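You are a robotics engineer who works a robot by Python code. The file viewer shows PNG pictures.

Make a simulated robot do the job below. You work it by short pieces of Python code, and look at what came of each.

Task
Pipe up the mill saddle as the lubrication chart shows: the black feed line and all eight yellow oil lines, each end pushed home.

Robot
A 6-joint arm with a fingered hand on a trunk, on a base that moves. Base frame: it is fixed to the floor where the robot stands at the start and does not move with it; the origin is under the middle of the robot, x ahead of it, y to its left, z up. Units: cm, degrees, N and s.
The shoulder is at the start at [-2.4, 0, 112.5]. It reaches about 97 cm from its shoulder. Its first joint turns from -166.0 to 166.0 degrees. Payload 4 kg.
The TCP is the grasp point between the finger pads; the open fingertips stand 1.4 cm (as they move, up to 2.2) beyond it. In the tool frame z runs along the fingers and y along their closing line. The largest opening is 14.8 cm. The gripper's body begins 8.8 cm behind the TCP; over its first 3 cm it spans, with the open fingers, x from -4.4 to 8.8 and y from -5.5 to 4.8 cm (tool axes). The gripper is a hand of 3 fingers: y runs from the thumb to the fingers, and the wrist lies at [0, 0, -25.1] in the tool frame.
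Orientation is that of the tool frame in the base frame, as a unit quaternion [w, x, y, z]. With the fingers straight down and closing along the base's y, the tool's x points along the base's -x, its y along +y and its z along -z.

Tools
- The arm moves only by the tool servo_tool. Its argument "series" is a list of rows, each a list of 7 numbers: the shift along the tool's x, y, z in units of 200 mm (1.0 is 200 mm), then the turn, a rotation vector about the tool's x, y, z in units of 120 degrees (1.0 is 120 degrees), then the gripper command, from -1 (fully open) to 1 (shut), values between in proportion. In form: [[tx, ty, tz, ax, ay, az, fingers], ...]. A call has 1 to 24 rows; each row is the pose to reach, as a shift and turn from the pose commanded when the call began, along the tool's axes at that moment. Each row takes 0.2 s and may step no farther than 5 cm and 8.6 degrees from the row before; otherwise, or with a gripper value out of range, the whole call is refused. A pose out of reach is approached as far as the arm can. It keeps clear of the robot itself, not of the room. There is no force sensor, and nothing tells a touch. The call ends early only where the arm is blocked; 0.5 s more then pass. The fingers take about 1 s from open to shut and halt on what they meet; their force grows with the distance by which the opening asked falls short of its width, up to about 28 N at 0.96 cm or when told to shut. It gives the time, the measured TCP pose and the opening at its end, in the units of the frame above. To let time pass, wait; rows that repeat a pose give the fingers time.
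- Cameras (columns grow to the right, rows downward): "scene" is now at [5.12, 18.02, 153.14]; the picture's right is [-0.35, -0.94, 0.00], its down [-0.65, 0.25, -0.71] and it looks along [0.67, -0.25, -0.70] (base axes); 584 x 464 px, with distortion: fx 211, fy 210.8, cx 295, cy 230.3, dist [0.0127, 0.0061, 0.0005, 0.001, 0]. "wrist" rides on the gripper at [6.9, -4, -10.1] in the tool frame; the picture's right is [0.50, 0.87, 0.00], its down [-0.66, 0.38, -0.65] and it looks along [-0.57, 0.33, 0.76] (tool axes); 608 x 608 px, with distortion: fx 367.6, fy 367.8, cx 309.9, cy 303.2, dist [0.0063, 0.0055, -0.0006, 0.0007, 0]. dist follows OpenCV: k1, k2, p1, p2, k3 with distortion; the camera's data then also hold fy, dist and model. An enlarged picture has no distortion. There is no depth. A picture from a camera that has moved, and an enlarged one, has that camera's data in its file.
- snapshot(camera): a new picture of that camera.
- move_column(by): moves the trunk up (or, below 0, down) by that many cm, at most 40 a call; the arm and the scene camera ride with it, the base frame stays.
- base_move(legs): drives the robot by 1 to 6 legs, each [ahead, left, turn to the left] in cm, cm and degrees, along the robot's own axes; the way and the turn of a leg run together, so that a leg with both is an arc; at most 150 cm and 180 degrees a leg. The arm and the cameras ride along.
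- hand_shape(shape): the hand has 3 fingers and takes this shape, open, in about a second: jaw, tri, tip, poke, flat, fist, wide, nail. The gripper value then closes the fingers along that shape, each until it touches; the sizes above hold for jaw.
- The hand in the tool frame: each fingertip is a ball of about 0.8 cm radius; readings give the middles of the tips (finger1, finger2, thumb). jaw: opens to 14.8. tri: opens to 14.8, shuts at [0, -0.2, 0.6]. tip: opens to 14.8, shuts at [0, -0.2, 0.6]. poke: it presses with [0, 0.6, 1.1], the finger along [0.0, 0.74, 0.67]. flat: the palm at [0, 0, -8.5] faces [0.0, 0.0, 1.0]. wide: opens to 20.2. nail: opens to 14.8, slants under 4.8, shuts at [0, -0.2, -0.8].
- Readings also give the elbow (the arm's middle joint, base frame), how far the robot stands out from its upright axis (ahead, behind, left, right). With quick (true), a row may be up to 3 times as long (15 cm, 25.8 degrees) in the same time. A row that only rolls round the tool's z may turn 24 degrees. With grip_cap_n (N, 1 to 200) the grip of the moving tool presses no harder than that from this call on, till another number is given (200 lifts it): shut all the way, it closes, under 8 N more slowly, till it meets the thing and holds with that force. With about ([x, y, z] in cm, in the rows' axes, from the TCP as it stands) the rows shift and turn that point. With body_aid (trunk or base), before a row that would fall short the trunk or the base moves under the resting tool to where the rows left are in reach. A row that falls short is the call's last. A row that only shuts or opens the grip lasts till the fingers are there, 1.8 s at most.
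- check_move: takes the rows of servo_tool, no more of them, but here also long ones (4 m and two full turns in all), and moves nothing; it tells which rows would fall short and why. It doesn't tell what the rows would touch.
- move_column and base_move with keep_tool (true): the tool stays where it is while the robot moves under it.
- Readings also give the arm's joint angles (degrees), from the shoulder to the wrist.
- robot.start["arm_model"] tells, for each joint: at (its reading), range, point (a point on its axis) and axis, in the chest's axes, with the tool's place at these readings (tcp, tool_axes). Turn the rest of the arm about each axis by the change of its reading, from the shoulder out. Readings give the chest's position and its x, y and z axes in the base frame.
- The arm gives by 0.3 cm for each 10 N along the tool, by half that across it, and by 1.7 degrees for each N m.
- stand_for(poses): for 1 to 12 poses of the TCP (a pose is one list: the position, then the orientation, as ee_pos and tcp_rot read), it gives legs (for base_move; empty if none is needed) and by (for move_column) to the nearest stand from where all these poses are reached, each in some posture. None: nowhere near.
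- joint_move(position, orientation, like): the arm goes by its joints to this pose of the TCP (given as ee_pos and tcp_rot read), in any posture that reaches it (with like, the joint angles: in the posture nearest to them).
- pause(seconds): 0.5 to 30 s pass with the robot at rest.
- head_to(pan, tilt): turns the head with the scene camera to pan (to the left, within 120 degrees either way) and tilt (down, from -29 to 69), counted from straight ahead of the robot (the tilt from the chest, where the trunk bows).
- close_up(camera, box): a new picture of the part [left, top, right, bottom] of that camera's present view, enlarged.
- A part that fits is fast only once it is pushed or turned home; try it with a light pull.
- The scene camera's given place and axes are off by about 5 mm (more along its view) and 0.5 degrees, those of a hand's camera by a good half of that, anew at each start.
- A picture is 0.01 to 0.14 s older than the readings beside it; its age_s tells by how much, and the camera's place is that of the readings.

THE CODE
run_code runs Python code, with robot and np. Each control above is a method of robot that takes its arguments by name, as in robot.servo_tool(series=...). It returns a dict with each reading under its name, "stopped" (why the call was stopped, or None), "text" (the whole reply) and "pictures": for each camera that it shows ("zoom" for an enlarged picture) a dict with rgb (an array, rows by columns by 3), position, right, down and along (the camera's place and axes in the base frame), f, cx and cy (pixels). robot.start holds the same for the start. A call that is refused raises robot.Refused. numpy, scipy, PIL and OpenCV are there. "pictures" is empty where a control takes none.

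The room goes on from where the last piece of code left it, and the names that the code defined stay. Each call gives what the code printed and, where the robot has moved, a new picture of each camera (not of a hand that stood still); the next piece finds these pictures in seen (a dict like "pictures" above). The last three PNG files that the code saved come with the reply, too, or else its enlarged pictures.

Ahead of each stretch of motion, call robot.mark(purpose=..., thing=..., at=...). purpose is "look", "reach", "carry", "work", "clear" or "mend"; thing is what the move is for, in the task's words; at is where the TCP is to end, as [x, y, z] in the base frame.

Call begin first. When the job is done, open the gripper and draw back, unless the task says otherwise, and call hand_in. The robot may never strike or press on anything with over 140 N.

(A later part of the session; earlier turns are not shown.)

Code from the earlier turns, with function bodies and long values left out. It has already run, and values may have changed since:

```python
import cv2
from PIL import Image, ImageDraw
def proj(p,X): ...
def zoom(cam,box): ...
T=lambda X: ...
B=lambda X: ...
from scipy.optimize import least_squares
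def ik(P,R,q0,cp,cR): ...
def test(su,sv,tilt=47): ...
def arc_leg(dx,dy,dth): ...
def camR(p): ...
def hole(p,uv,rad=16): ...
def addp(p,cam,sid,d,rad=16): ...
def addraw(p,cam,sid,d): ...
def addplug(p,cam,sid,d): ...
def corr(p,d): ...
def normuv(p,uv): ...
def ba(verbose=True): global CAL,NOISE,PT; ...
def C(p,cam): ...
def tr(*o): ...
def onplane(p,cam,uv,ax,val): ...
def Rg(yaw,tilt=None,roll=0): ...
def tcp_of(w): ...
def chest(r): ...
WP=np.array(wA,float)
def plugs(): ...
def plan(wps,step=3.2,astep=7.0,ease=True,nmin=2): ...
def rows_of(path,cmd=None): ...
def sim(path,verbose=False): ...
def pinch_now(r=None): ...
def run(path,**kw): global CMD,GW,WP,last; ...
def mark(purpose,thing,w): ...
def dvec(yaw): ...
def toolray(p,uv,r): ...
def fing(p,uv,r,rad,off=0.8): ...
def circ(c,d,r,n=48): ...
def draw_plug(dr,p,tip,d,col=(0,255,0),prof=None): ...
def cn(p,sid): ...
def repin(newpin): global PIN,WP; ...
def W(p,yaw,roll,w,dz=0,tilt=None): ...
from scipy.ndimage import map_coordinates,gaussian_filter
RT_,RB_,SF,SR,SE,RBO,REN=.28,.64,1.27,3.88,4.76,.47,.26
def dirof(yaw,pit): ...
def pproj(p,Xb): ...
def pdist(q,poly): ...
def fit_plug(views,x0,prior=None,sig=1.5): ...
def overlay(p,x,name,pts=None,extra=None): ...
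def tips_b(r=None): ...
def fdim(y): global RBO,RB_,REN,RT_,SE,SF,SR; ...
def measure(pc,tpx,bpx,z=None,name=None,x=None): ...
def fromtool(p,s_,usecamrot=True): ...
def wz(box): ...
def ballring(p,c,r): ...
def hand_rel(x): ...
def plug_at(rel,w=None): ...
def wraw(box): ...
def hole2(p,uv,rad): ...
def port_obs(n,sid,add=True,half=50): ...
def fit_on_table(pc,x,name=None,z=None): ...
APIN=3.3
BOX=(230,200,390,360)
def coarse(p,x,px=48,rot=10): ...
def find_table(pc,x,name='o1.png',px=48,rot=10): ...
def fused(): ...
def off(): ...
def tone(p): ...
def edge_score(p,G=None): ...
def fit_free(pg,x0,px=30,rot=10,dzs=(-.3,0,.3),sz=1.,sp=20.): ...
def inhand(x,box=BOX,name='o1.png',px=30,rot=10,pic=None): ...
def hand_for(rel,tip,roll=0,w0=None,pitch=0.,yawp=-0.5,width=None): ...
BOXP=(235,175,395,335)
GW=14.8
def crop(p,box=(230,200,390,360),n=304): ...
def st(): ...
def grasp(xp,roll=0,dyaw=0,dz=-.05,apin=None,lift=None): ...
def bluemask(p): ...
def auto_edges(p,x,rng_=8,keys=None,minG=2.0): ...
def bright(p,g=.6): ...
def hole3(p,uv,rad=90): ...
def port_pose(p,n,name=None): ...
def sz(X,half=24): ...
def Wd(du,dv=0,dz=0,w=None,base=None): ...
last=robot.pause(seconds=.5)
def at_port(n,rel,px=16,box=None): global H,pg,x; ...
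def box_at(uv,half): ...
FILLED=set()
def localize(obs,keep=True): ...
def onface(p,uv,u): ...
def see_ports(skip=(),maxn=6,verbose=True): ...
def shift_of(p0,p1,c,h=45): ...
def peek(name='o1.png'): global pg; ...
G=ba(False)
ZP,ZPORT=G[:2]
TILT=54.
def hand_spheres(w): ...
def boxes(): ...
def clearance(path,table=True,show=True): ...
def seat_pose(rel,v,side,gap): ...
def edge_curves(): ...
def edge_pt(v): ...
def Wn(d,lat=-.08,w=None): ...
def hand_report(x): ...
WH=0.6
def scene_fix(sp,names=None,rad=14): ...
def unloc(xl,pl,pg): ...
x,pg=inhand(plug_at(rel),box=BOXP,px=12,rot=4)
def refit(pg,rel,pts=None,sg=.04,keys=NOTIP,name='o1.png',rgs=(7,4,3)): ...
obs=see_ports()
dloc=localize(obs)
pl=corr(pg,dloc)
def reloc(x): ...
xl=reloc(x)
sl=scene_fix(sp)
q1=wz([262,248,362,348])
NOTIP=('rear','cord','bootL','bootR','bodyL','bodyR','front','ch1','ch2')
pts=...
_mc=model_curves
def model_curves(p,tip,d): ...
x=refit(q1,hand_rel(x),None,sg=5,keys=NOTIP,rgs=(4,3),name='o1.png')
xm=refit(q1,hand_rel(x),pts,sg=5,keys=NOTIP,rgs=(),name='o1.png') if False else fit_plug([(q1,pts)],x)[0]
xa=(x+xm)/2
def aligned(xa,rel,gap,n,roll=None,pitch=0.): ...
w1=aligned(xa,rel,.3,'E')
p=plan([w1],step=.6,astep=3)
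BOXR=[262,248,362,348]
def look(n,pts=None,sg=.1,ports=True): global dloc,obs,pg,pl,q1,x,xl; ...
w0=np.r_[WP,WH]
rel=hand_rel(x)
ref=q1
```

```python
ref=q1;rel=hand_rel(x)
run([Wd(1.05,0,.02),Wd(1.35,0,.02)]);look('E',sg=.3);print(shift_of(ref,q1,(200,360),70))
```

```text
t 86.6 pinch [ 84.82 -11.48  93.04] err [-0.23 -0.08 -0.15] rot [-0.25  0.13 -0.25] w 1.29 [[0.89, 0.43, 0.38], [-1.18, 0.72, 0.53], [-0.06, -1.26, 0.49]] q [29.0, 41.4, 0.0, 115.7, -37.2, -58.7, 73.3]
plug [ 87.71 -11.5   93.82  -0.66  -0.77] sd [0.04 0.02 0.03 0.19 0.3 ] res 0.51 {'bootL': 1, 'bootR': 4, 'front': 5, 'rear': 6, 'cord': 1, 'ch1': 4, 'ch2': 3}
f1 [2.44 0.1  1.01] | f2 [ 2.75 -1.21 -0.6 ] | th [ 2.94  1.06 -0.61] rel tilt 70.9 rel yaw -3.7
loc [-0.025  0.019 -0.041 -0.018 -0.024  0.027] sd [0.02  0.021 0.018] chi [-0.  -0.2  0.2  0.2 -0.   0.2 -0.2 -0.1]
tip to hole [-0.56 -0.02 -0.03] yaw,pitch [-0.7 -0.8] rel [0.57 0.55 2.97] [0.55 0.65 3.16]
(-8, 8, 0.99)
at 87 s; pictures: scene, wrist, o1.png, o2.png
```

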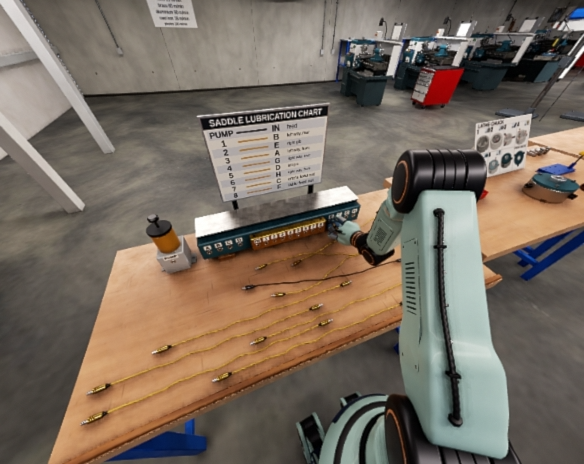

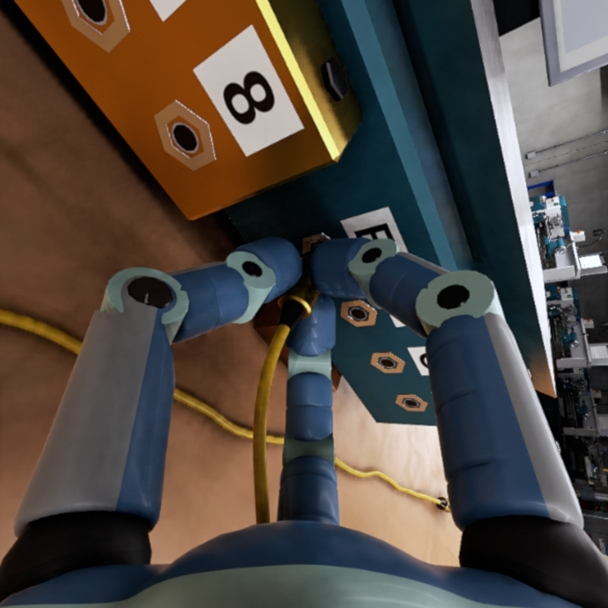

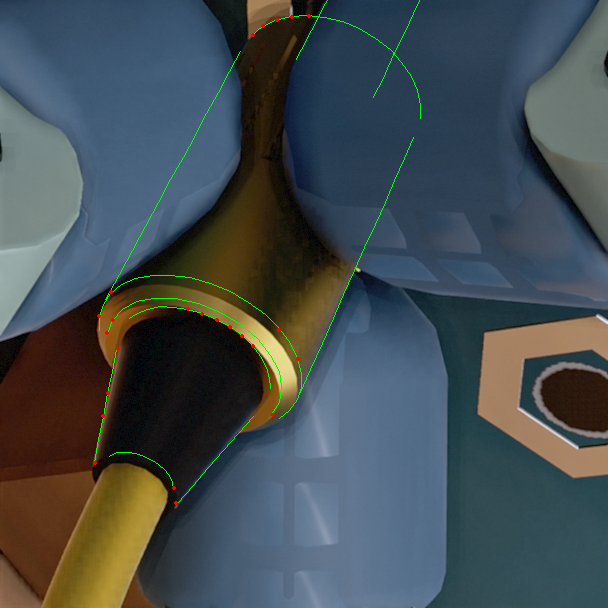

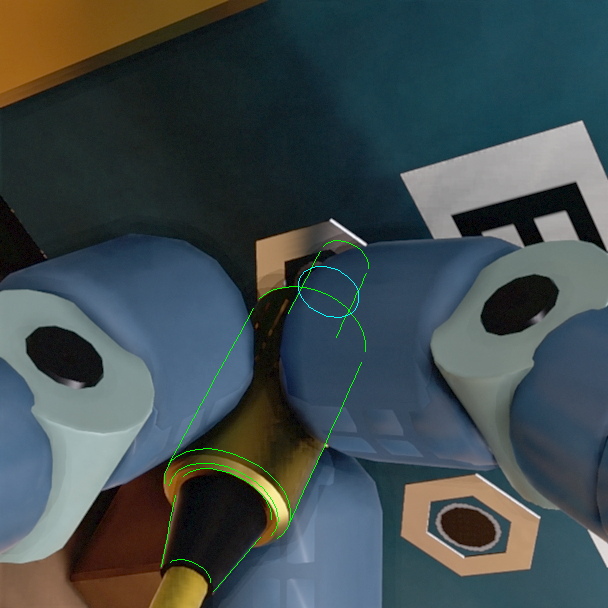

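```python
ref=q1;rel=hand_rel(x);WH=0.2;w0[6]=WH
run([Wd(1.35,0,.02),Wd(1.55,0,.02),Wd(1.8,0,.02),Wd(2.0,0,.02)],grip_cap_n=16);look('E',sg=.3);print(shift_of(ref,q1,(195,370),70));print(T(pl['position']))
```

```text
t 87.7 pinch [ 85.25 -11.48  93.22] err [-0.45 -0.08  0.03] rot [-0.12  0.02 -0.16] w 1.29 [[0.8, 0.43, 0.3], [-1.02, 0.73, 0.46], [-0.06, -1.26, 0.49]] q [28.7, 41.5, 0.0, 115.2, -37.1, -58.3, 73.5]
plug [ 87.55 -11.2   94.41  -2.04  -0.44] sd [0.03 0.03 0.06 0.27 0.54] res 0.59 {'bootL': 1, 'bootR': 6, 'front': 1, 'rear': 1, 'ch1': 2, 'ch2': 8}
f1 [ 1.92 -0.3   0.56] | f2 [ 2.14 -1.49 -0.84] | th [ 2.36  0.7  -1.  ] rel tilt 70.7 rel yaw -5.2
loc [-0.057  0.04  -0.047 -0.019 -0.024  0.013] sd [0.02  0.021 0.018] chi [-0.1 -0.1  0.2  0.1  0.   0.2 -0.2 -0. ]
tip to hole [-0.37 -0.33 -0.6 ] yaw,pitch [-2.1 -0.5] rel [0.97 0.4  2.36] [0.57 0.55 2.97]
(-11, 10, 0.99)
[ 76.253  -4.612 101.793]
at 88 s; pictures: scene, wrist, o1.png, o2.png
```

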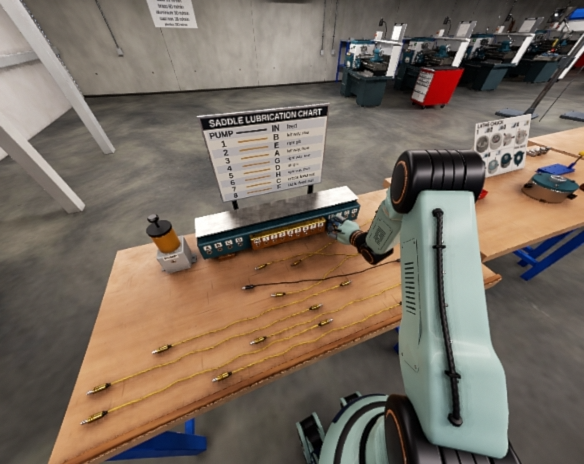

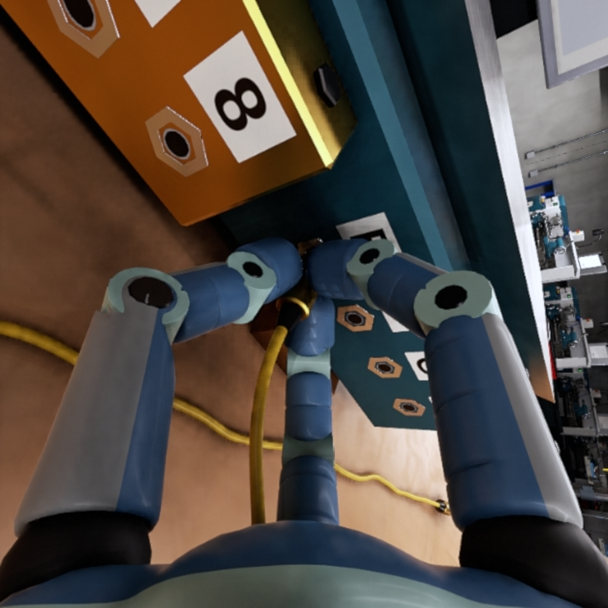

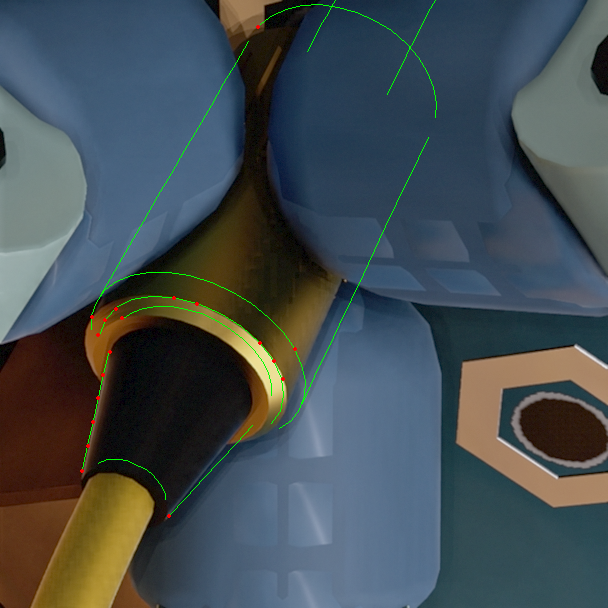

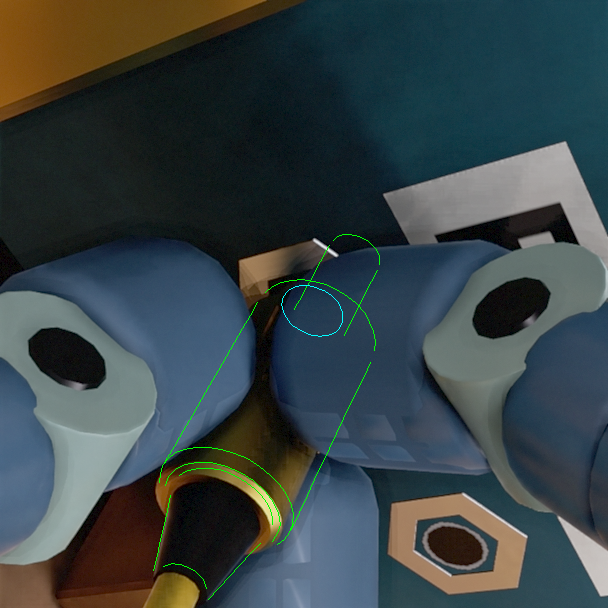

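```python
from scipy.optimize import minimize
def make_score(p,keys=None):
    img=gaussian_filter(tone(p),(1.5,1.5,0));gy,gx=np.gradient(img,axis=(0,1));H_,W_=img.shape[:2];blue=cv2.erode(bluemask(p).astype(np.uint8),np.ones((5,5)))
    WT={'end':1.5,'rear':1.5,'front':1.0,'cord':1.0,'bootL':1.5,'bootR':1.5,'ch1':1.,'ch2':.5}
    def sc(x):
        U=[];N=[];w=[]
        for k,c in model_curves(p,np.array(x[:3]),dirof(x[3],x[4])).items():
            if keys and k not in keys: continue
            uv=pproj(p,c);t=np.gradient(uv,axis=0);t/=np.linalg.norm(t,axis=1)[:,None];U.append(uv);N.append(np.c_[-t[:,1],t[:,0]]);w.append(np.full(len(uv),WT.get(k,.7)))
        U=np.vstack(U);N=np.vstack(N);w=np.concatenate(w);cc=[np.clip(U[:,1],0,H_-1),np.clip(U[:,0],0,W_-1)]
        g=np.stack([map_coordinates(gx[...,ch],cc,order=1)*N[:,0]+map_coordinates(gy[...,ch],cc,order=1)*N[:,1] for ch in range(3)],1)
        g=np.linalg.norm(g,axis=1)*(1-blue[cc[0].astype(int),cc[1].astype(int)]);return (np.tanh(g/12)*w).sum()/w.sum()
    return sc
def depth_fit(pq,n,name='o1.png',drange=(0,1.5),arange=4,keys=None):
    sc=make_score(pq,keys or NOTIP);y0=-np.degrees(G[2])
    def X(y): return np.r_[PT[n]+[0,y[3],y[4]]+y[0]*dirof(y0+y[1],y[2]),y0+y[1],y[2]]
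    cand=sorted([(-sc(X([d,a,b,0,0])),d,a,b) for d in np.arange(drange[0],drange[1],.06) for a in np.arange(-arange,arange+.1,1.) for b in np.arange(-arange,arange+.1,1.)])[:4];best=None
    for c_ in cand:
        y=np.r_[c_[1:],0,0];s=minimize(lambda y:-sc(X(y))+.004*((y[3]/.03)**2+(y[4]/.03)**2)+.0002*(y[1]**2+y[2]**2),y,method='Nelder-Mead',options=dict(initial_simplex=np.vstack([y,y+np.diag([.03,.5,.5,.015,.015])]),maxfev=300,xatol=.002,fatol=1e-4))
        if best is None or s.fun<best.fun: best=s
    y=best.x;print(n,'depth',y[0].round(2),'yaw,pitch',y[1:3].round(1),'off',y[3:].round(2),'score',round(-best.fun,2))
    if name: overlay(bright(pq),X(y),name)
    return X(y),y[0]
xd,dep=depth_fit(corr(q1,dloc),'E');hand_report(unloc(xd,pl,pg))
```

```text
E depth 0.89 yaw,pitch [1.8 0.9] off [0.   0.02] score 0.52
f1 [2.43 0.13 1.18] | f2 [ 2.75 -1.05 -0.21] | th [ 2.85  1.15 -0.37] rel tilt 69.3 rel yaw -1.9
at 88 s; pictures: o1.png
```

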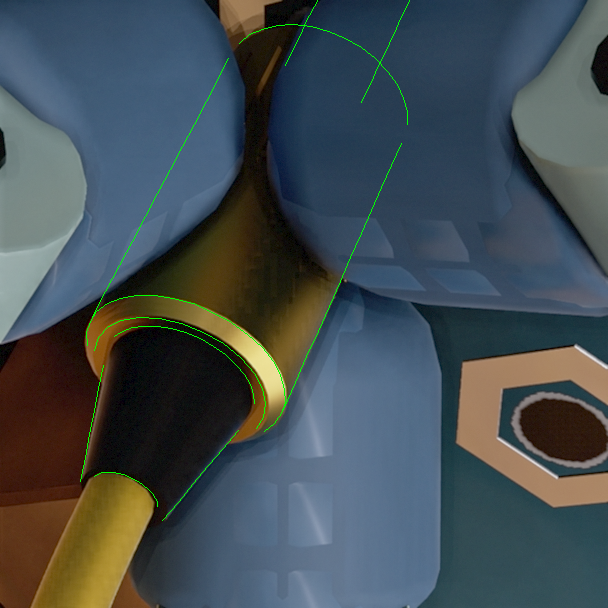

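```python
def look_in(n,name='o1.png',drange=(0,1.5)):
    global q1,pg,pl,dloc,obs,xd,dep
    q1=wz(BOXR);pg=q1;obs=see_ports(verbose=False,skip=(n,));dloc=localize(obs,False);pl=corr(q1,dloc)
    xd,dep=depth_fit(pl,n,name,drange);hand_report(unloc(xd,pl,pg));print('cam',T(pl['position']).round(2))
WH=0.0;w0[6]=WH
run([Wd(2.2,0,.02),Wd(2.45,0,.02),Wd(2.65,0,.02)],grip_cap_n=22);look_in('E',drange=(.6,1.5))
```

```text
t 88.5 pinch [ 85.56 -11.55  93.29] err [-0.8  -0.15  0.1 ] rot [-0.23 -0.07 -0.37] w 1.32 [[0.77, 0.27, 0.27], [-1.23, 0.61, 0.6], [0.04, -1.16, 0.43]] q [28.4, 41.6, 0.0, 114.3, -37.0, -57.6, 74.0]
loc [-0.065 -0.078  0.009 -0.024 -0.032  0.053] sd [0.018 0.018 0.009] chi [-0.4 -0.7  0.4  0.2  0.1  0.1 -0.1  0.2 -0.2  0.1]
E depth 1.33 yaw,pitch [ 1.9 -0.4] off [-0.02  0.01] score 0.52
f1 [2.54 0.26 1.12] | f2 [ 2.71 -1.04 -0.46] | th [ 2.86  1.12 -0.2 ] rel tilt 70.7 rel yaw -1.5
cam [ 76.75  -4.61 101.87]
at 89 s; pictures: scene, wrist, o1.png
```

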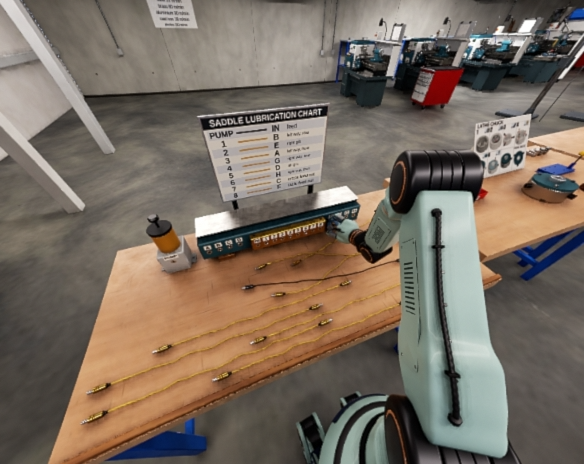

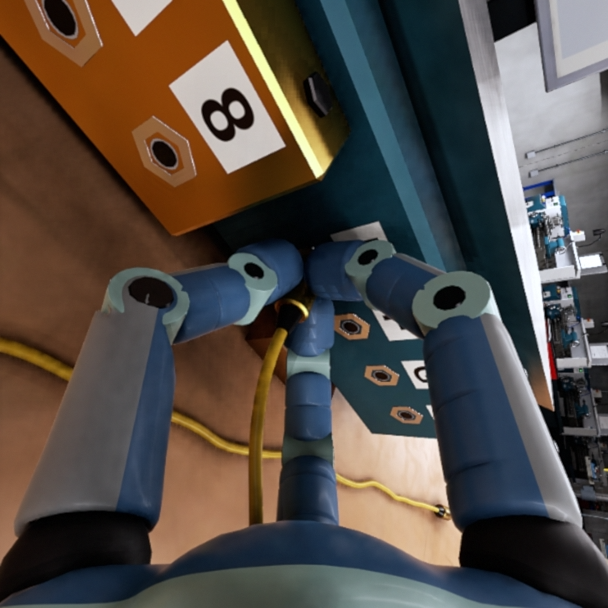

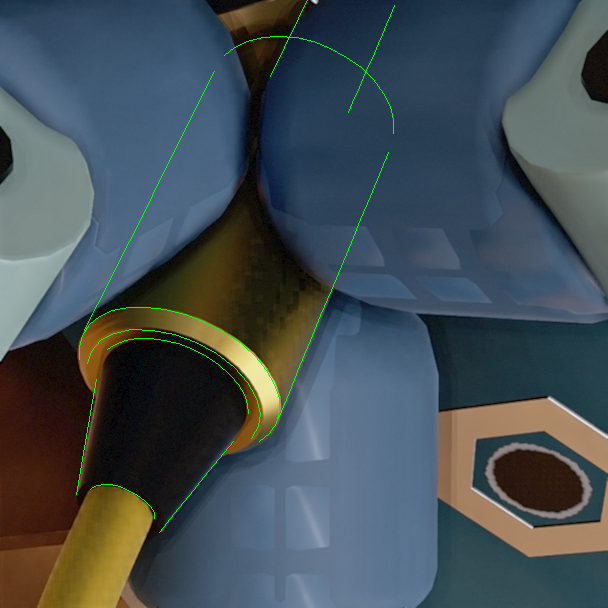

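```python
mark('work','yellow oil line, light pull at port E',Wd(1.4,0,.02))
run([Wd(2.1,-.03,.03),Wd(1.6,-.06,.05),Wd(1.35,-.06,.05)],grip_cap_n=12);look_in('E',drange=(.3,1.5))
```

```text
t 89.6 pinch [ 85.41 -11.43  93.32] err [0.36 0.02 0.1 ] rot [-0.25 -0.15 -0.25] w 1.14 [[0.83, 0.41, 0.39], [-1.18, 0.76, 0.57], [0.08, -1.18, 0.48]] q [28.7, 41.4, 0.0, 115.3, -36.9, -58.6, 73.3]
loc [-0.122  0.003  0.037 -0.013  0.003 -0.028] sd [0.018 0.019 0.009] chi [-0.6 -0.5  0.2  0.4  0.1 -0.   0.1 -0.   0.   0.1]
E depth 1.26 yaw,pitch [1.3 0.2] off [-0. -0.] score 0.51
f1 [2.51 0.21 1.18] | f2 [ 2.82 -1.11 -0.35] | th [ 2.95  1.2  -0.21] rel tilt 70.2 rel yaw -2.3
cam [ 76.47  -4.55 101.75]
at 90 s; pictures: scene, wrist, o1.png
```

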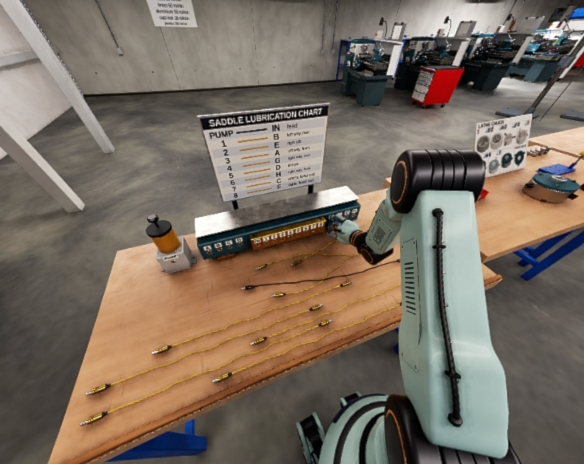

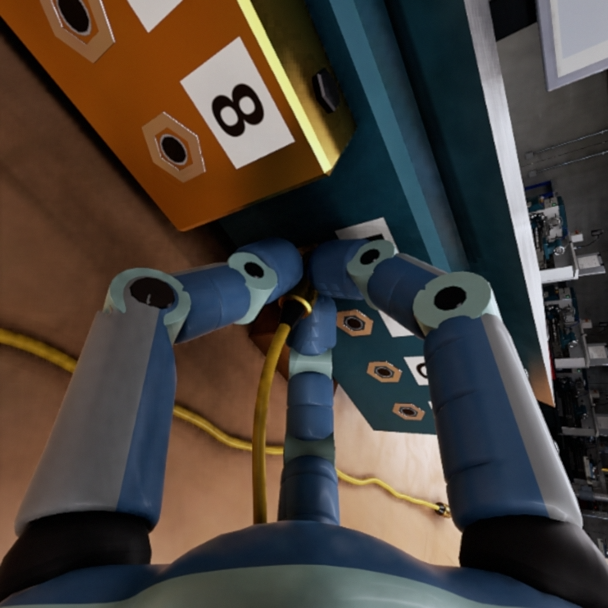

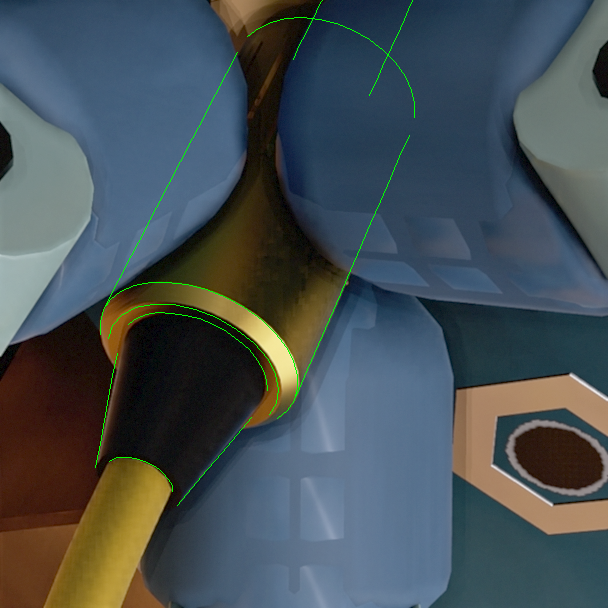

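```python
FILLED.add('E')
def topview(name='top.png',ur=(44,96),vr=(-56,76),scale=9,z=None,boxes_=None):
    """bench seen from above, pieced together from enlarged head pictures"""
    z=z or ZP-.3;us=np.arange(ur[1],ur[0],-1/scale);vs=np.arange(vr[1],vr[0],-1/scale);V,U=np.meshgrid(vs,us);X=np.c_[U.ravel(),V.ravel(),np.full(U.size,z)]
    full=C(robot.snapshot(camera='scene')['pictures']['scene'],'s');uv=proj(full,B(X[::37]));lo=np.maximum(uv.min(0),0);hi=np.minimum(uv.max(0),[584,464])
    out=np.zeros((len(X),3),np.uint8);Wd_,Hd=126,100
    for l in np.arange(lo[0]-2,hi[0],Wd_-8):
        for t in np.arange(lo[1]-2,hi[1],Hd-8):
            l2=int(np.clip(l,0,584-Wd_));t2=int(np.clip(t,0,464-Hd))
            if not((uv[:,0]>l2)&(uv[:,0]<l2+Wd_)&(uv[:,1]>t2)&(uv[:,1]<t2+Hd)).any(): continue
            p=C(zoom('scene',[l2,t2,l2+Wd_,t2+Hd]),'s');q=pproj(p,X);h,w=p['rgb'].shape[:2];ok=(q[:,0]>1)&(q[:,0]<w-2)&(q[:,1]>1)&(q[:,1]<h-2)
            for ch in range(3): out[ok,ch]=map_coordinates(p['rgb'][...,ch],[q[ok,1],q[ok,0]],order=1)
    im=Image.fromarray(out.reshape(len(us),len(vs),3));dr=ImageDraw.Draw(im)
    for u in range(int(np.ceil(ur[0]/5)*5),ur[1],5): y=(ur[1]-u)*scale;dr.line([(0,y),(6,y)],fill='white');dr.text((8,y-5),str(u),fill='white')
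    for v in range(int(np.ceil(vr[0]/5)*5),vr[1],5): x_=(vr[1]-v)*scale;dr.line([(x_,im.height-6),(x_,im.height)],fill='white');dr.text((x_-6,im.height-18),str(v),fill='white')
    im.save(name);global TV;TV=(ur,vr,scale)
def tv(px): return np.array([TV[0][1]-px[1]/TV[2],TV[1][1]-px[0]/TV[2],ZP])
topview(ur=(55,96),vr=(-30,40),scale=15)
```

```text
at 90 s; pictures: top.png
```

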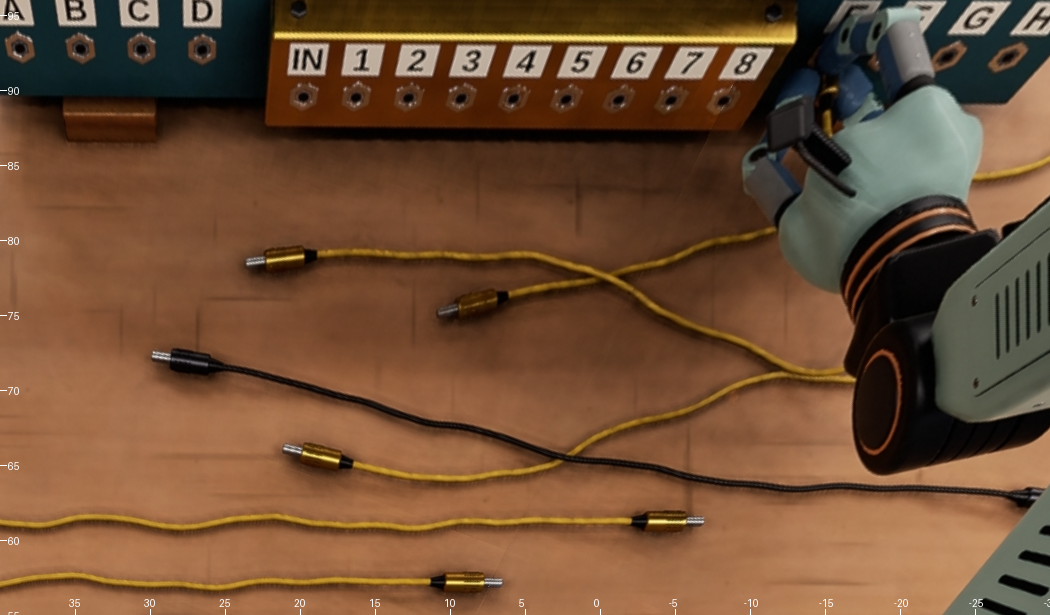

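```python
def scene_plug(tip,yaw,name='o3.png',px=24,rot=14):
    x=np.r_[tip[0],tip[1],ZP,yaw,0.];sp=sz(x[:3]-2.4*dvec(yaw),12 if False else 20);return find_table(sp,x,name=name,px=px,rot=rot)
xp=scene_plug([78.2,23.5],97)
def pregrasp(xp,dyaw=0,h=1.4,side=(0,0),w=2.8):
    gp=xp[:3]-APIN*dvec(xp[3]);return np.array([gp[0]+side[0],gp[1]+side[1],ZP+h,xp[3]+dyaw,TILT,0,w])
wp=pregrasp(xp,-4,1.3,(-.3,0))
rl=[Wd(1.55,-.06,.05,w=1.5),Wd(1.55,-.06,.08,w=2.6)]
mark('clear','yellow oil line, port E',Wd(-2,0,4))
b=Wd(1.55,-.06,.08,w=2.6);WPs,GWs=WP.copy(),GW;WP=b[:6].copy();GW=2.6
p=plan([[b[0]-1.2,b[1],b[2]+1.6,b[3],b[4]-2,0,2.8],[80,-8,98.5,18,60,0,2.8],[76,8,98,62,55,0,2.8],[76.3,18.5,93,88,TILT,0,2.8],wp]);WP,GW=WPs,GWs
p=np.vstack([rl,p]);print(sim(p));clearance(p[2:]);clearance([wp+[.3,0,-1.35,0,0,0,-.4]])
```

```text
plug [78.15 23.65 88.63 97.64 -0.  ] res 0.37 size-z 89.11
{'n': 19, 'err': np.float64(0.0), 'maxstep': np.float64(11.7), 'j6': (-70, -50), 'j4': 120, 'end': array([   9.,   48.,    0.,   87., -121.,  -70.,   99.])}
clear {'manifold': (0.53, 'f2', 16), 'saddle': (0.59, 'f1', 0), 'table': (0.93, 'f2', 16), 'plugE': (0.22, 'f2', 0)}
clear {'manifold': (0.69, 'f2', 0), 'table': (-0.34, 'f2', 0)}
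at 90 s; pictures: o3.png
```

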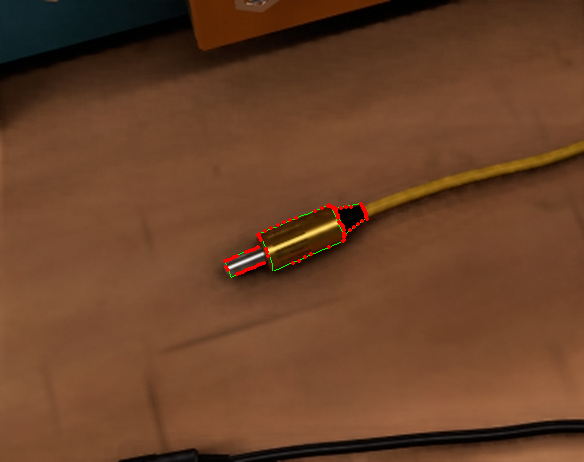

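```python
run(rl+[[b[0]-.5,b[1],b[2]+.6,b[3],b[4],0,2.8],[b[0]-1.4,b[1],b[2]+2.0,b[3],b[4]-2,0,2.8]],grip_cap_n=9)
pgE=wz([200,150,420,370]);overlay(bright(pgE),None,'o2.png')
mark('reach','yellow oil line, left plug',wp-[0,0,1.3,0,0,0,0])
p=plan([[80,-8,98.5,18,60,0,2.8],[76,8,98,62,55,0,2.8],[76.0,18.5,93,88,TILT,0,2.8],wp]);clearance(p);run(p)
pg=wz(BOX);xp=find_table(pg,xp);overlay(bright(pg,.8),xp,'o1.png')
```

```text
t 91.3 pinch [ 83.8  -11.48  95.25] err [-0.06 -0.02  0.  ] rot [ 0.11 -0.15 -0.28] w 2.81 [[1.9, 1.1, 0.57], [-1.85, 1.07, 0.61], [0.01, -2.08, 0.45]] q [29.8, 36.8, 0.0, 118.2, -39.7, -55.6, 75.9]
clear {'manifold': (0.53, 'f2', 15), 'table': (0.93, 'f2', 15), 'plugE': (1.21, 'f2', 0)}
t 94.9 pinch [78.26 20.5  90.11] err [-0.03  0.12  0.18] rot [0.08 0.21 0.05] w 2.83 [[1.91, 0.98, 0.56], [-1.85, 1.07, 0.61], [0.01, -2.08, 0.45]] q [8.5, 47.9, 0.0, 86.6, -121.4, -70.0, 99.8]
plug [78.04 23.66 88.63 97.67  0.  ] res 0.54 size-z 88.67
at 95 s; pictures: scene, wrist, o2.png, o1.png
```

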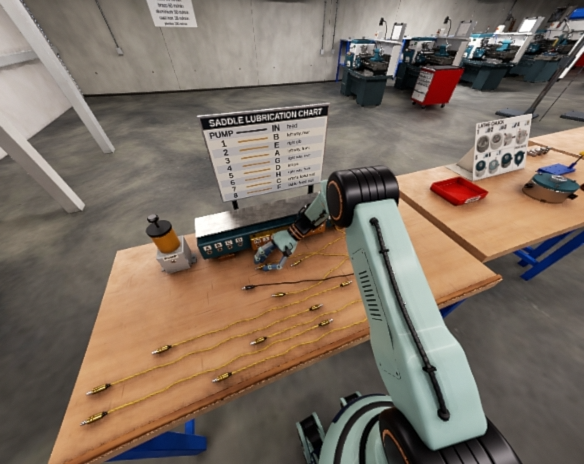

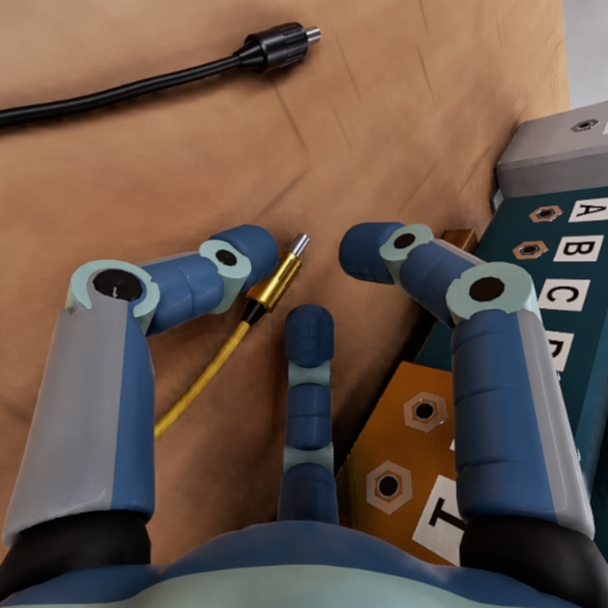

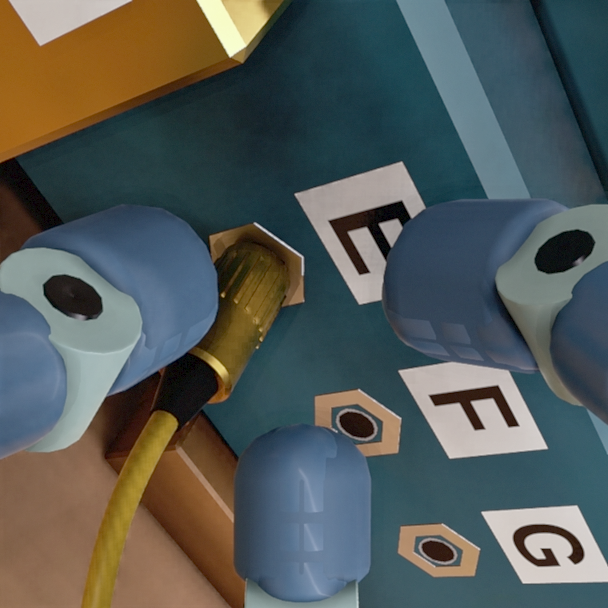

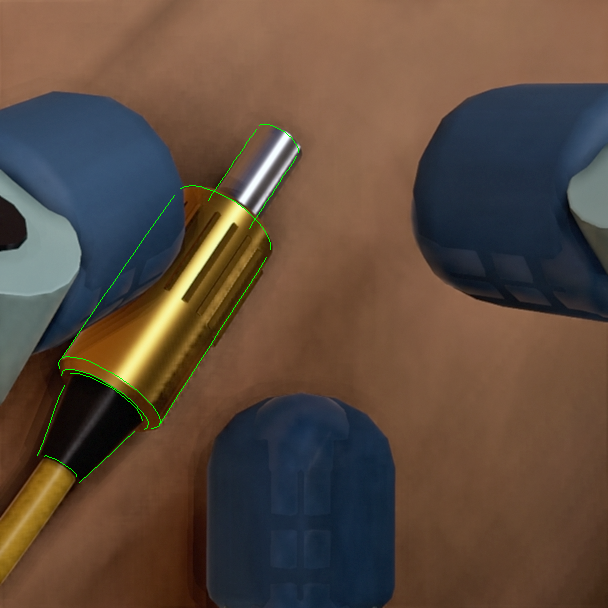

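```python
WH=1.0;CAP=5;PHI=41.;NUP=np.array([-np.sin(np.radians(PHI)),0,np.cos(np.radians(PHI))]);NL=np.array([NUP[2],0,-NUP[0]])
gp=grasp(xp,dz=-.15,dyaw=-2.5)
x,pg=inhand(np.r_[xp[:3],xp[3]-1,0]);overlay(bright(pg,.8),x,'o2.png');rel=hand_rel(x)
def seat_pose(rel,v,side,gap,lat=-.1):
    ax=edge_pt(v)+NUP*(.6+gap)+NL*lat;hd=side*90-np.degrees(G[2])
    def f(y):
        x=plug_at(rel,[y[0],y[1],y[2],y[3],y[4],-side*PHI]);return np.r_[x[:3]-3.15*dirof(x[3],x[4])-ax,(x[3]-hd)/10,x[4]/10]
    y=least_squares(f,np.r_[ax,hd,TILT]).x;return np.r_[y,-side*PHI,WH]
ws=seat_pose(rel,18.0,1,.6);print(ws)
p=plan([[WP[0]-.4,WP[1],WP[2]+2.5,WP[3]-2,TILT,-3,WH],[78.8,19.5,96.3,90,TILT,-20,WH],[81.6,18.4,99.6,90,TILT,-37,WH],ws],step=2.2,astep=6);p[:,6]=WH;print(sim(p));clearance(p)
```

```text
t 96.4 pinch [78.46 20.29 88.57] err [0.   0.03 0.23] rot [ 0.03 -0.1   0.  ] w 1.88 [[0.94, 0.55, 0.32], [-1.02, 0.79, 0.41], [-0.05, -1.29, 0.36]] q [8.6, 50.2, 0.0, 84.5, -122.3, -70.5, 98.8]
plug [78.04 23.64 88.7  97.55 -0.21] score 6.0 res 0.28
f1 [ 2.4  -0.02  1.59] | f2 [ 3.3  -1.18  0.26] | th [3.36 1.12 0.13] rel tilt 54.2 rel yaw 2.4
[ 83.862  17.726  98.359  86.328  56.283 -41.      1.   ]
{'n': 10, 'err': np.float64(0.0), 'maxstep': np.float64(7.0), 'j6': (-70, -62), 'j4': 105, 'end': array([ 13.,  37.,   0., 103., -91., -63.,  50.])}
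clear {'manifold': (0.85, 'f2', 9), 'saddle': (1.29, 'f2', 9), 'table': (0.3, 'th', 0)}
at 96 s; pictures: scene, wrist, o1.png, o2.png
```

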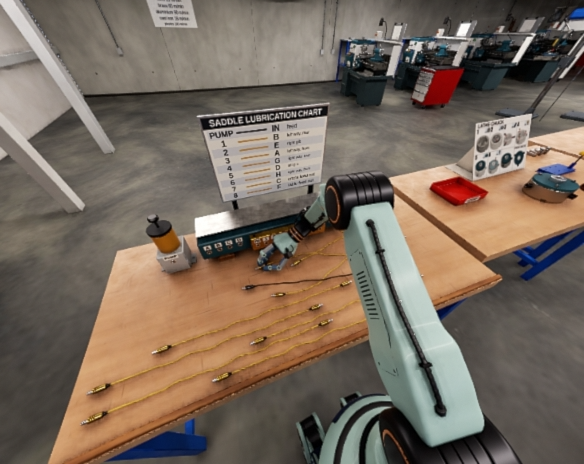

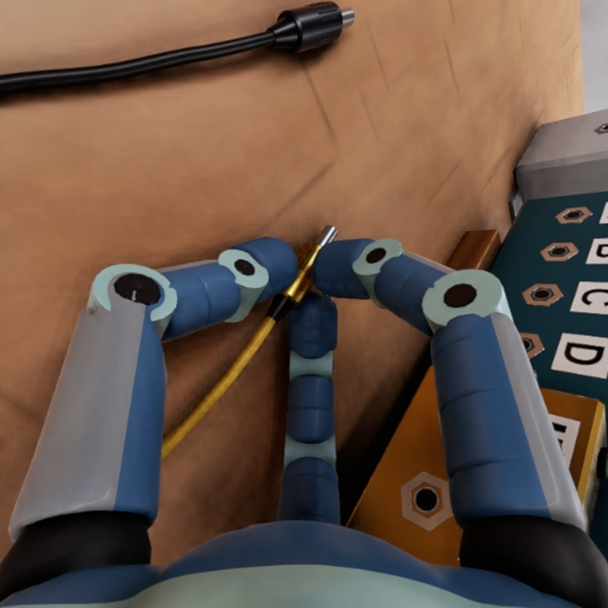

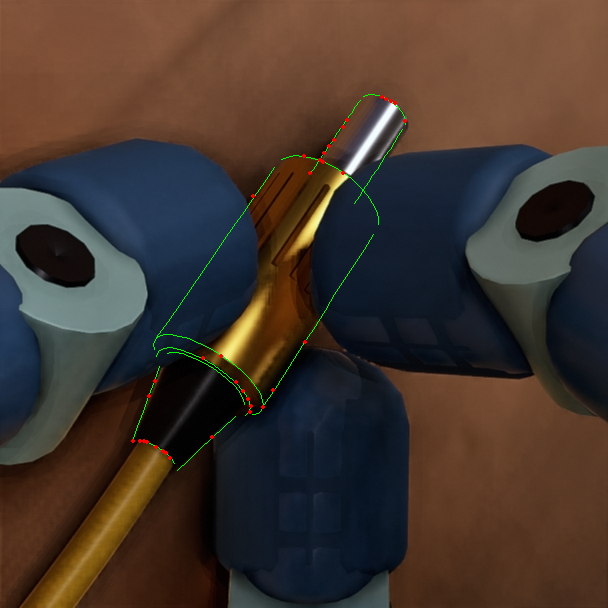

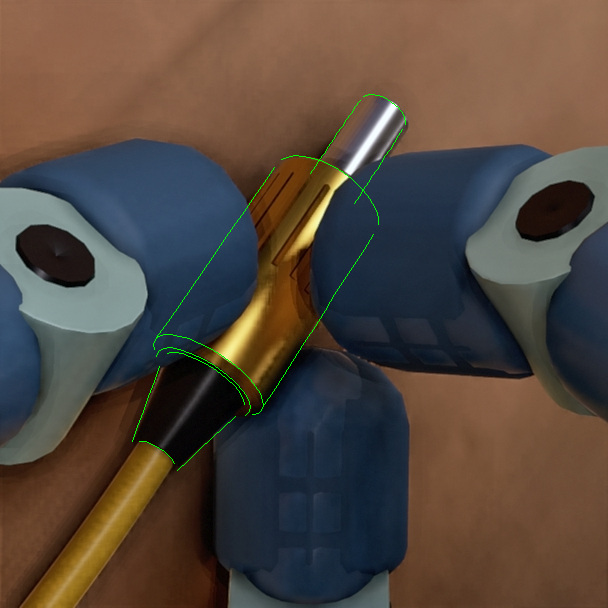

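```python
import inspect
topview()
```

```text
at 96 s; pictures: top.png
```

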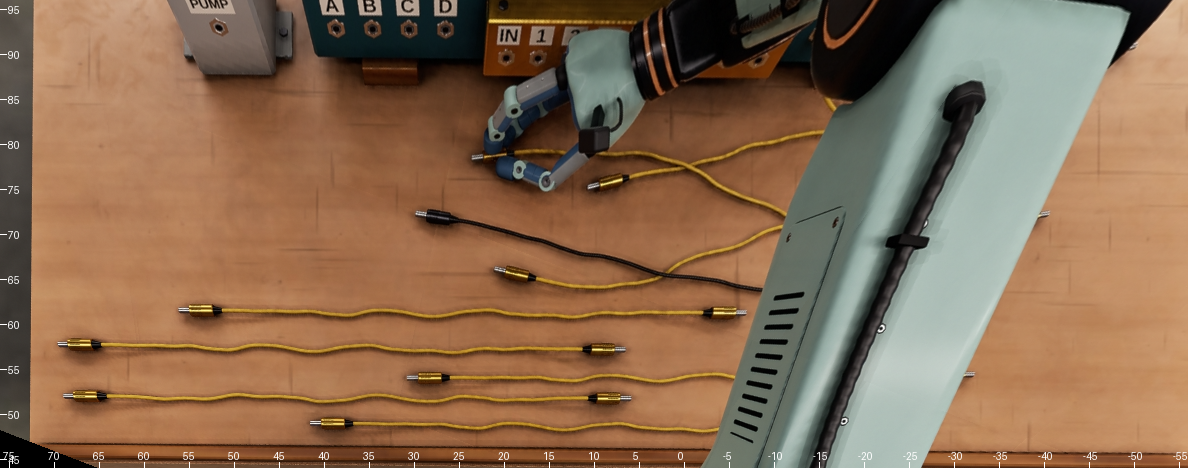

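```python
mark('carry','yellow oil line 2-E, left end',ws)
run(p)
import time; time.sleep(.8)
x=plug_at(rel);print(x.round(2))
x,pg=inhand(x)
sp=sz(x[:3]-1.5*dvec(x[3]),20);overlay(sp,x,'o2.png',extra=edge_curves())
```

```text
t 98.9 pinch [83.89 17.89 98.27] err [ 0.03  0.16 -0.09] rot [0.35 0.07 0.04] w 1.77 [[1.0, 0.56, 0.36], [-1.2, 0.63, 0.53], [0.05, -1.53, 0.48]] q [12.8, 37.3, 0.0, 102.6, -91.2, -63.2, 50.3]
[83.82 21.26 98.42 89.51  0.35]
plug [83.88 21.22 98.49 87.18  3.92] score 5.9 res 0.38
f1 [ 2.26 -0.09  1.63] | f2 [ 3.22 -1.28  0.04] | th [3.33 1.21 0.07] rel tilt 53.0 rel yaw -1.7
at 99 s; pictures: scene, wrist, o1.png, o2.png
```

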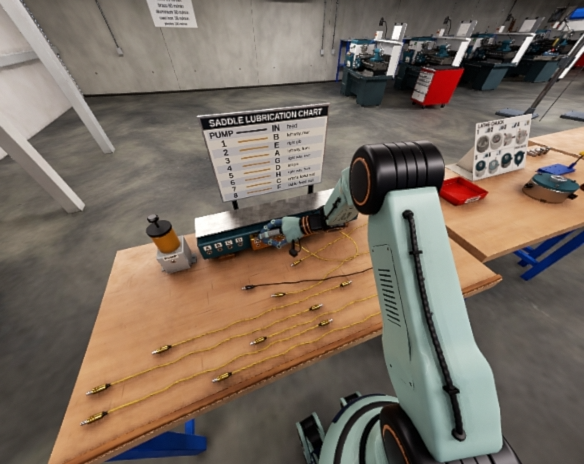

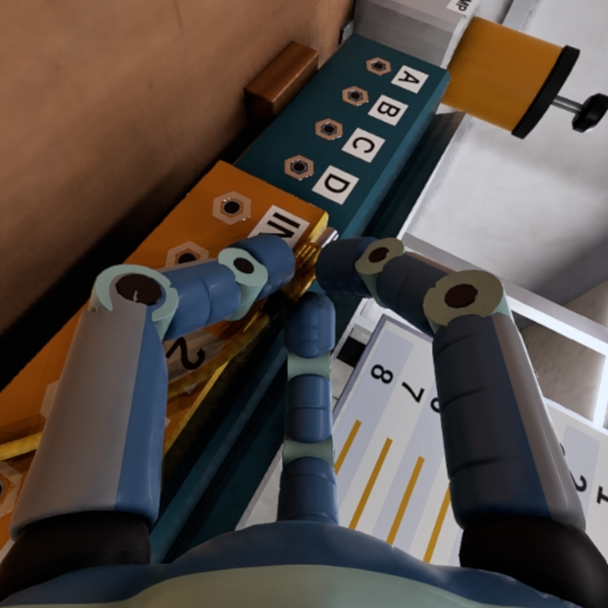

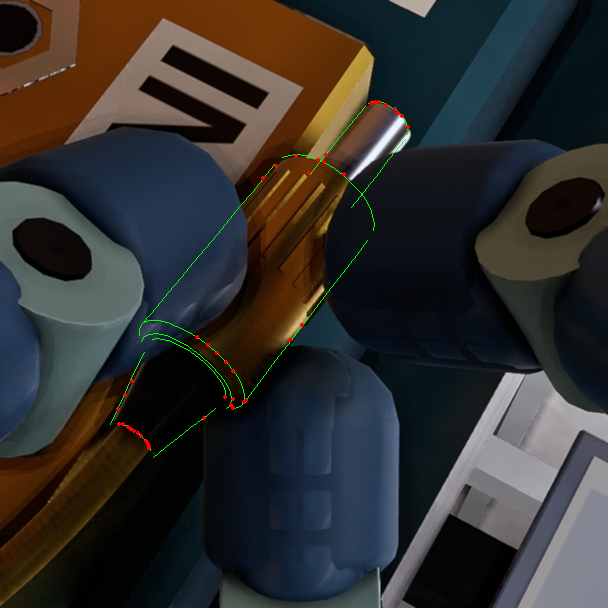

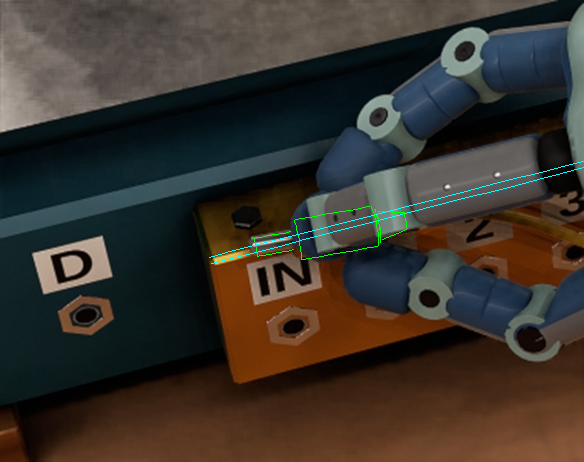

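```python
rel=hand_rel(x)
def edge_off(x,s=3.15):
    m=x[:3]-s*dirof(x[3],x[4]);d=m-edge_pt(m[1]);return round(d@NUP-.6,2),round(d@NL,2)
print(edge_off(x))
w0=np.r_[WP,WH]
mark('work','yellow oil line 2-E, left end: settle plug in the grip',Wn(1.15,.1))
run([Wn(.3,.08),Wn(.6,.12),Wn(.7,.12)],grip_cap_n=5)
run([Wn(.9,.12),Wn(1.1,.12),Wn(1.18,.12)],grip_cap_n=1)
time.sleep(1.0);last=robot.snapshot(camera='wrist') if False else last
x,pg=inhand(plug_at(rel)+np.r_[NUP*.4,0,0]);print(edge_off(x))
sp=sz(x[:3]-1.5*dvec(x[3]),20);overlay(sp,x,'o2.png',extra=edge_curves())
```

```text
(np.float64(0.5), np.float64(-0.26))
t 99.8 pinch [84.35 17.73 97.9 ] err [-0.06  0.01 -0.01] rot [ 0.25  0.15 -0.06] w 1.73 [[1.0, 0.56, 0.36], [-1.23, 0.84, 0.56], [0.05, -1.53, 0.48]] q [12.7, 38.2, 0.0, 101.5, -91.3, -63.1, 50.7]
t 100.8 pinch [84.64 17.8  97.6 ] err [-0.09  0.08  0.05] rot [ 0.35  0.13 -0.04] w 1.72 [[1.17, 0.8, 0.45], [-1.33, 0.72, 0.55], [0.05, -1.53, 0.48]] q [12.7, 38.9, 0.0, 100.7, -91.3, -63.2, 50.7]
plug [84.05 21.43 97.95 89.24 -2.95] score 4.8 res 0.49
f1 [ 2.43 -0.33  1.16] | f2 [ 3.64 -1.43 -0.74] | th [ 3.46  1.21 -0.65] rel tilt 56.8 rel yaw 4.4
(np.float64(0.19), np.float64(-0.16))
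at 104 s; pictures: scene, wrist, o1.png, o2.png
```

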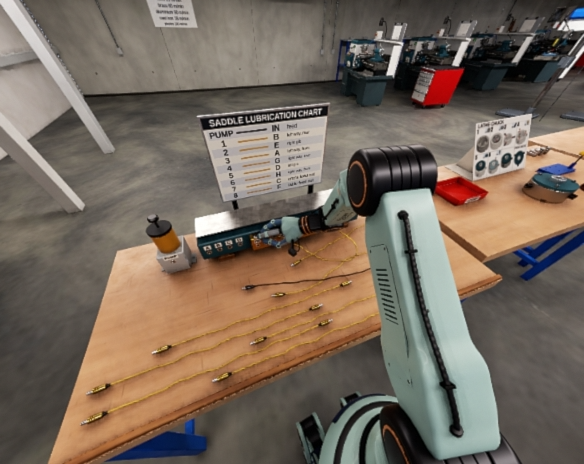

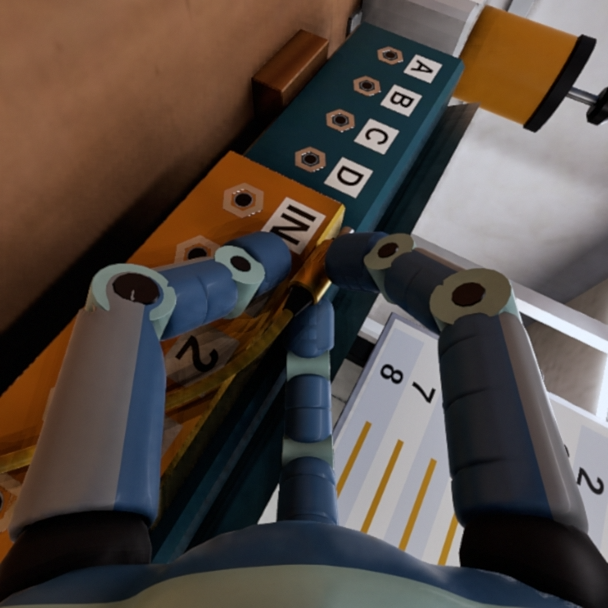

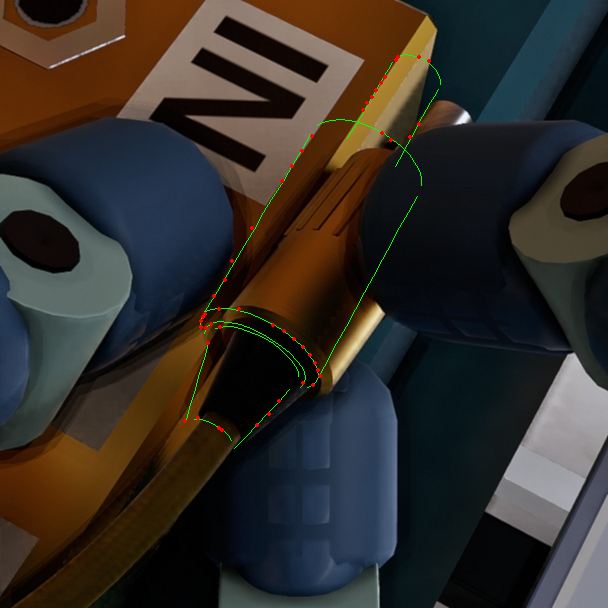

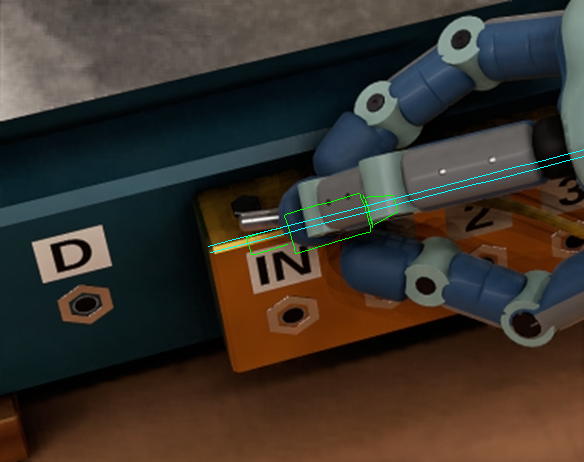

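```python
r_=robot.pause if False else None
pg=wz(BOX);overlay(bright(pg),None,'o1.png')
sp=sz(plug_at(rel)[:3]-1.5*dvec(90),14);sp=scene_fix(sp);overlay(bright(sp,.8),None,'o2.png',extra=edge_curves())
print(last['fingertips'])
```

```text
scene fix [[1.4, -0.2]]
[[1.17, 0.8, 0.45], [-1.33, 0.72, 0.55], [0.05, -1.53, 0.48]]
at 106 s; pictures: o1.png, o2.png
```

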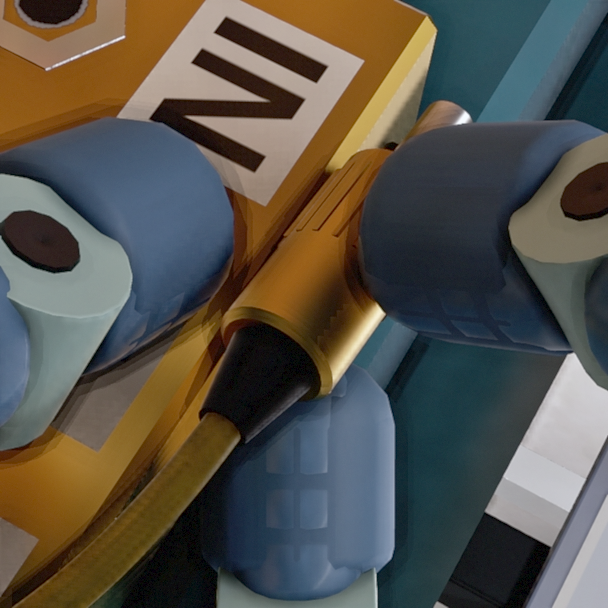

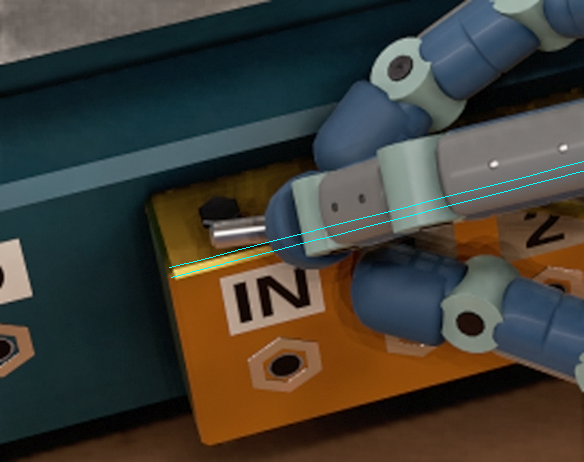

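```python
pw={'cord':[(203,413),(222,415),(238,428)],'rear':[(240,328),(262,323),(290,337),(312,362),(318,383)],'bootR':[(232,342),(207,401)],'bootL':[(305,394),(253,434)],'bodyR':[(230,306),(280,240)],'bodyL':[(340,377),(380,322)],'end':[(434,102),(450,102),(466,113)]}
ps={'tipL':[(220,221),(260,217)],'tipR':[(220,247),(260,243)],'end':[(210,234)]}
x,sd,res=fit_plug([(pg,pw),(sp,ps)],plug_at(rel));print(x.round(2),sd.round(2),res.round(1));hand_report(x);print(edge_off(x,3.7),edge_off(x,3.15),edge_off(x,1.4))
overlay(bright(pg),x,'o1.png');overlay(bright(sp,.8),x,'o2.png',extra=edge_curves())
```

```text
[84.7  21.54 98.41 81.88  1.76] [0.03 0.02 0.02 0.4  0.27] [ 0.8  2.9  3.1  1.3 -1.3 -1.  -0.5 -1.4 -1.2 -0.6  0.4  2.   1.5  2.2  0.5 -0.6  0.3  0.2 -0.1 -0.6  0.3 -0.4  0.6 -0.6]
f1 [2.59 0.07 1.18] | f2 [ 3.58 -1.19 -0.75] | th [ 3.8   1.44 -0.65] rel tilt 58.1 rel yaw -4.3
(np.float64(0.21), np.float64(0.09)) (np.float64(0.18), np.float64(0.16)) (np.float64(0.07), np.float64(0.37))
at 106 s; pictures: o1.png, o2.png
```

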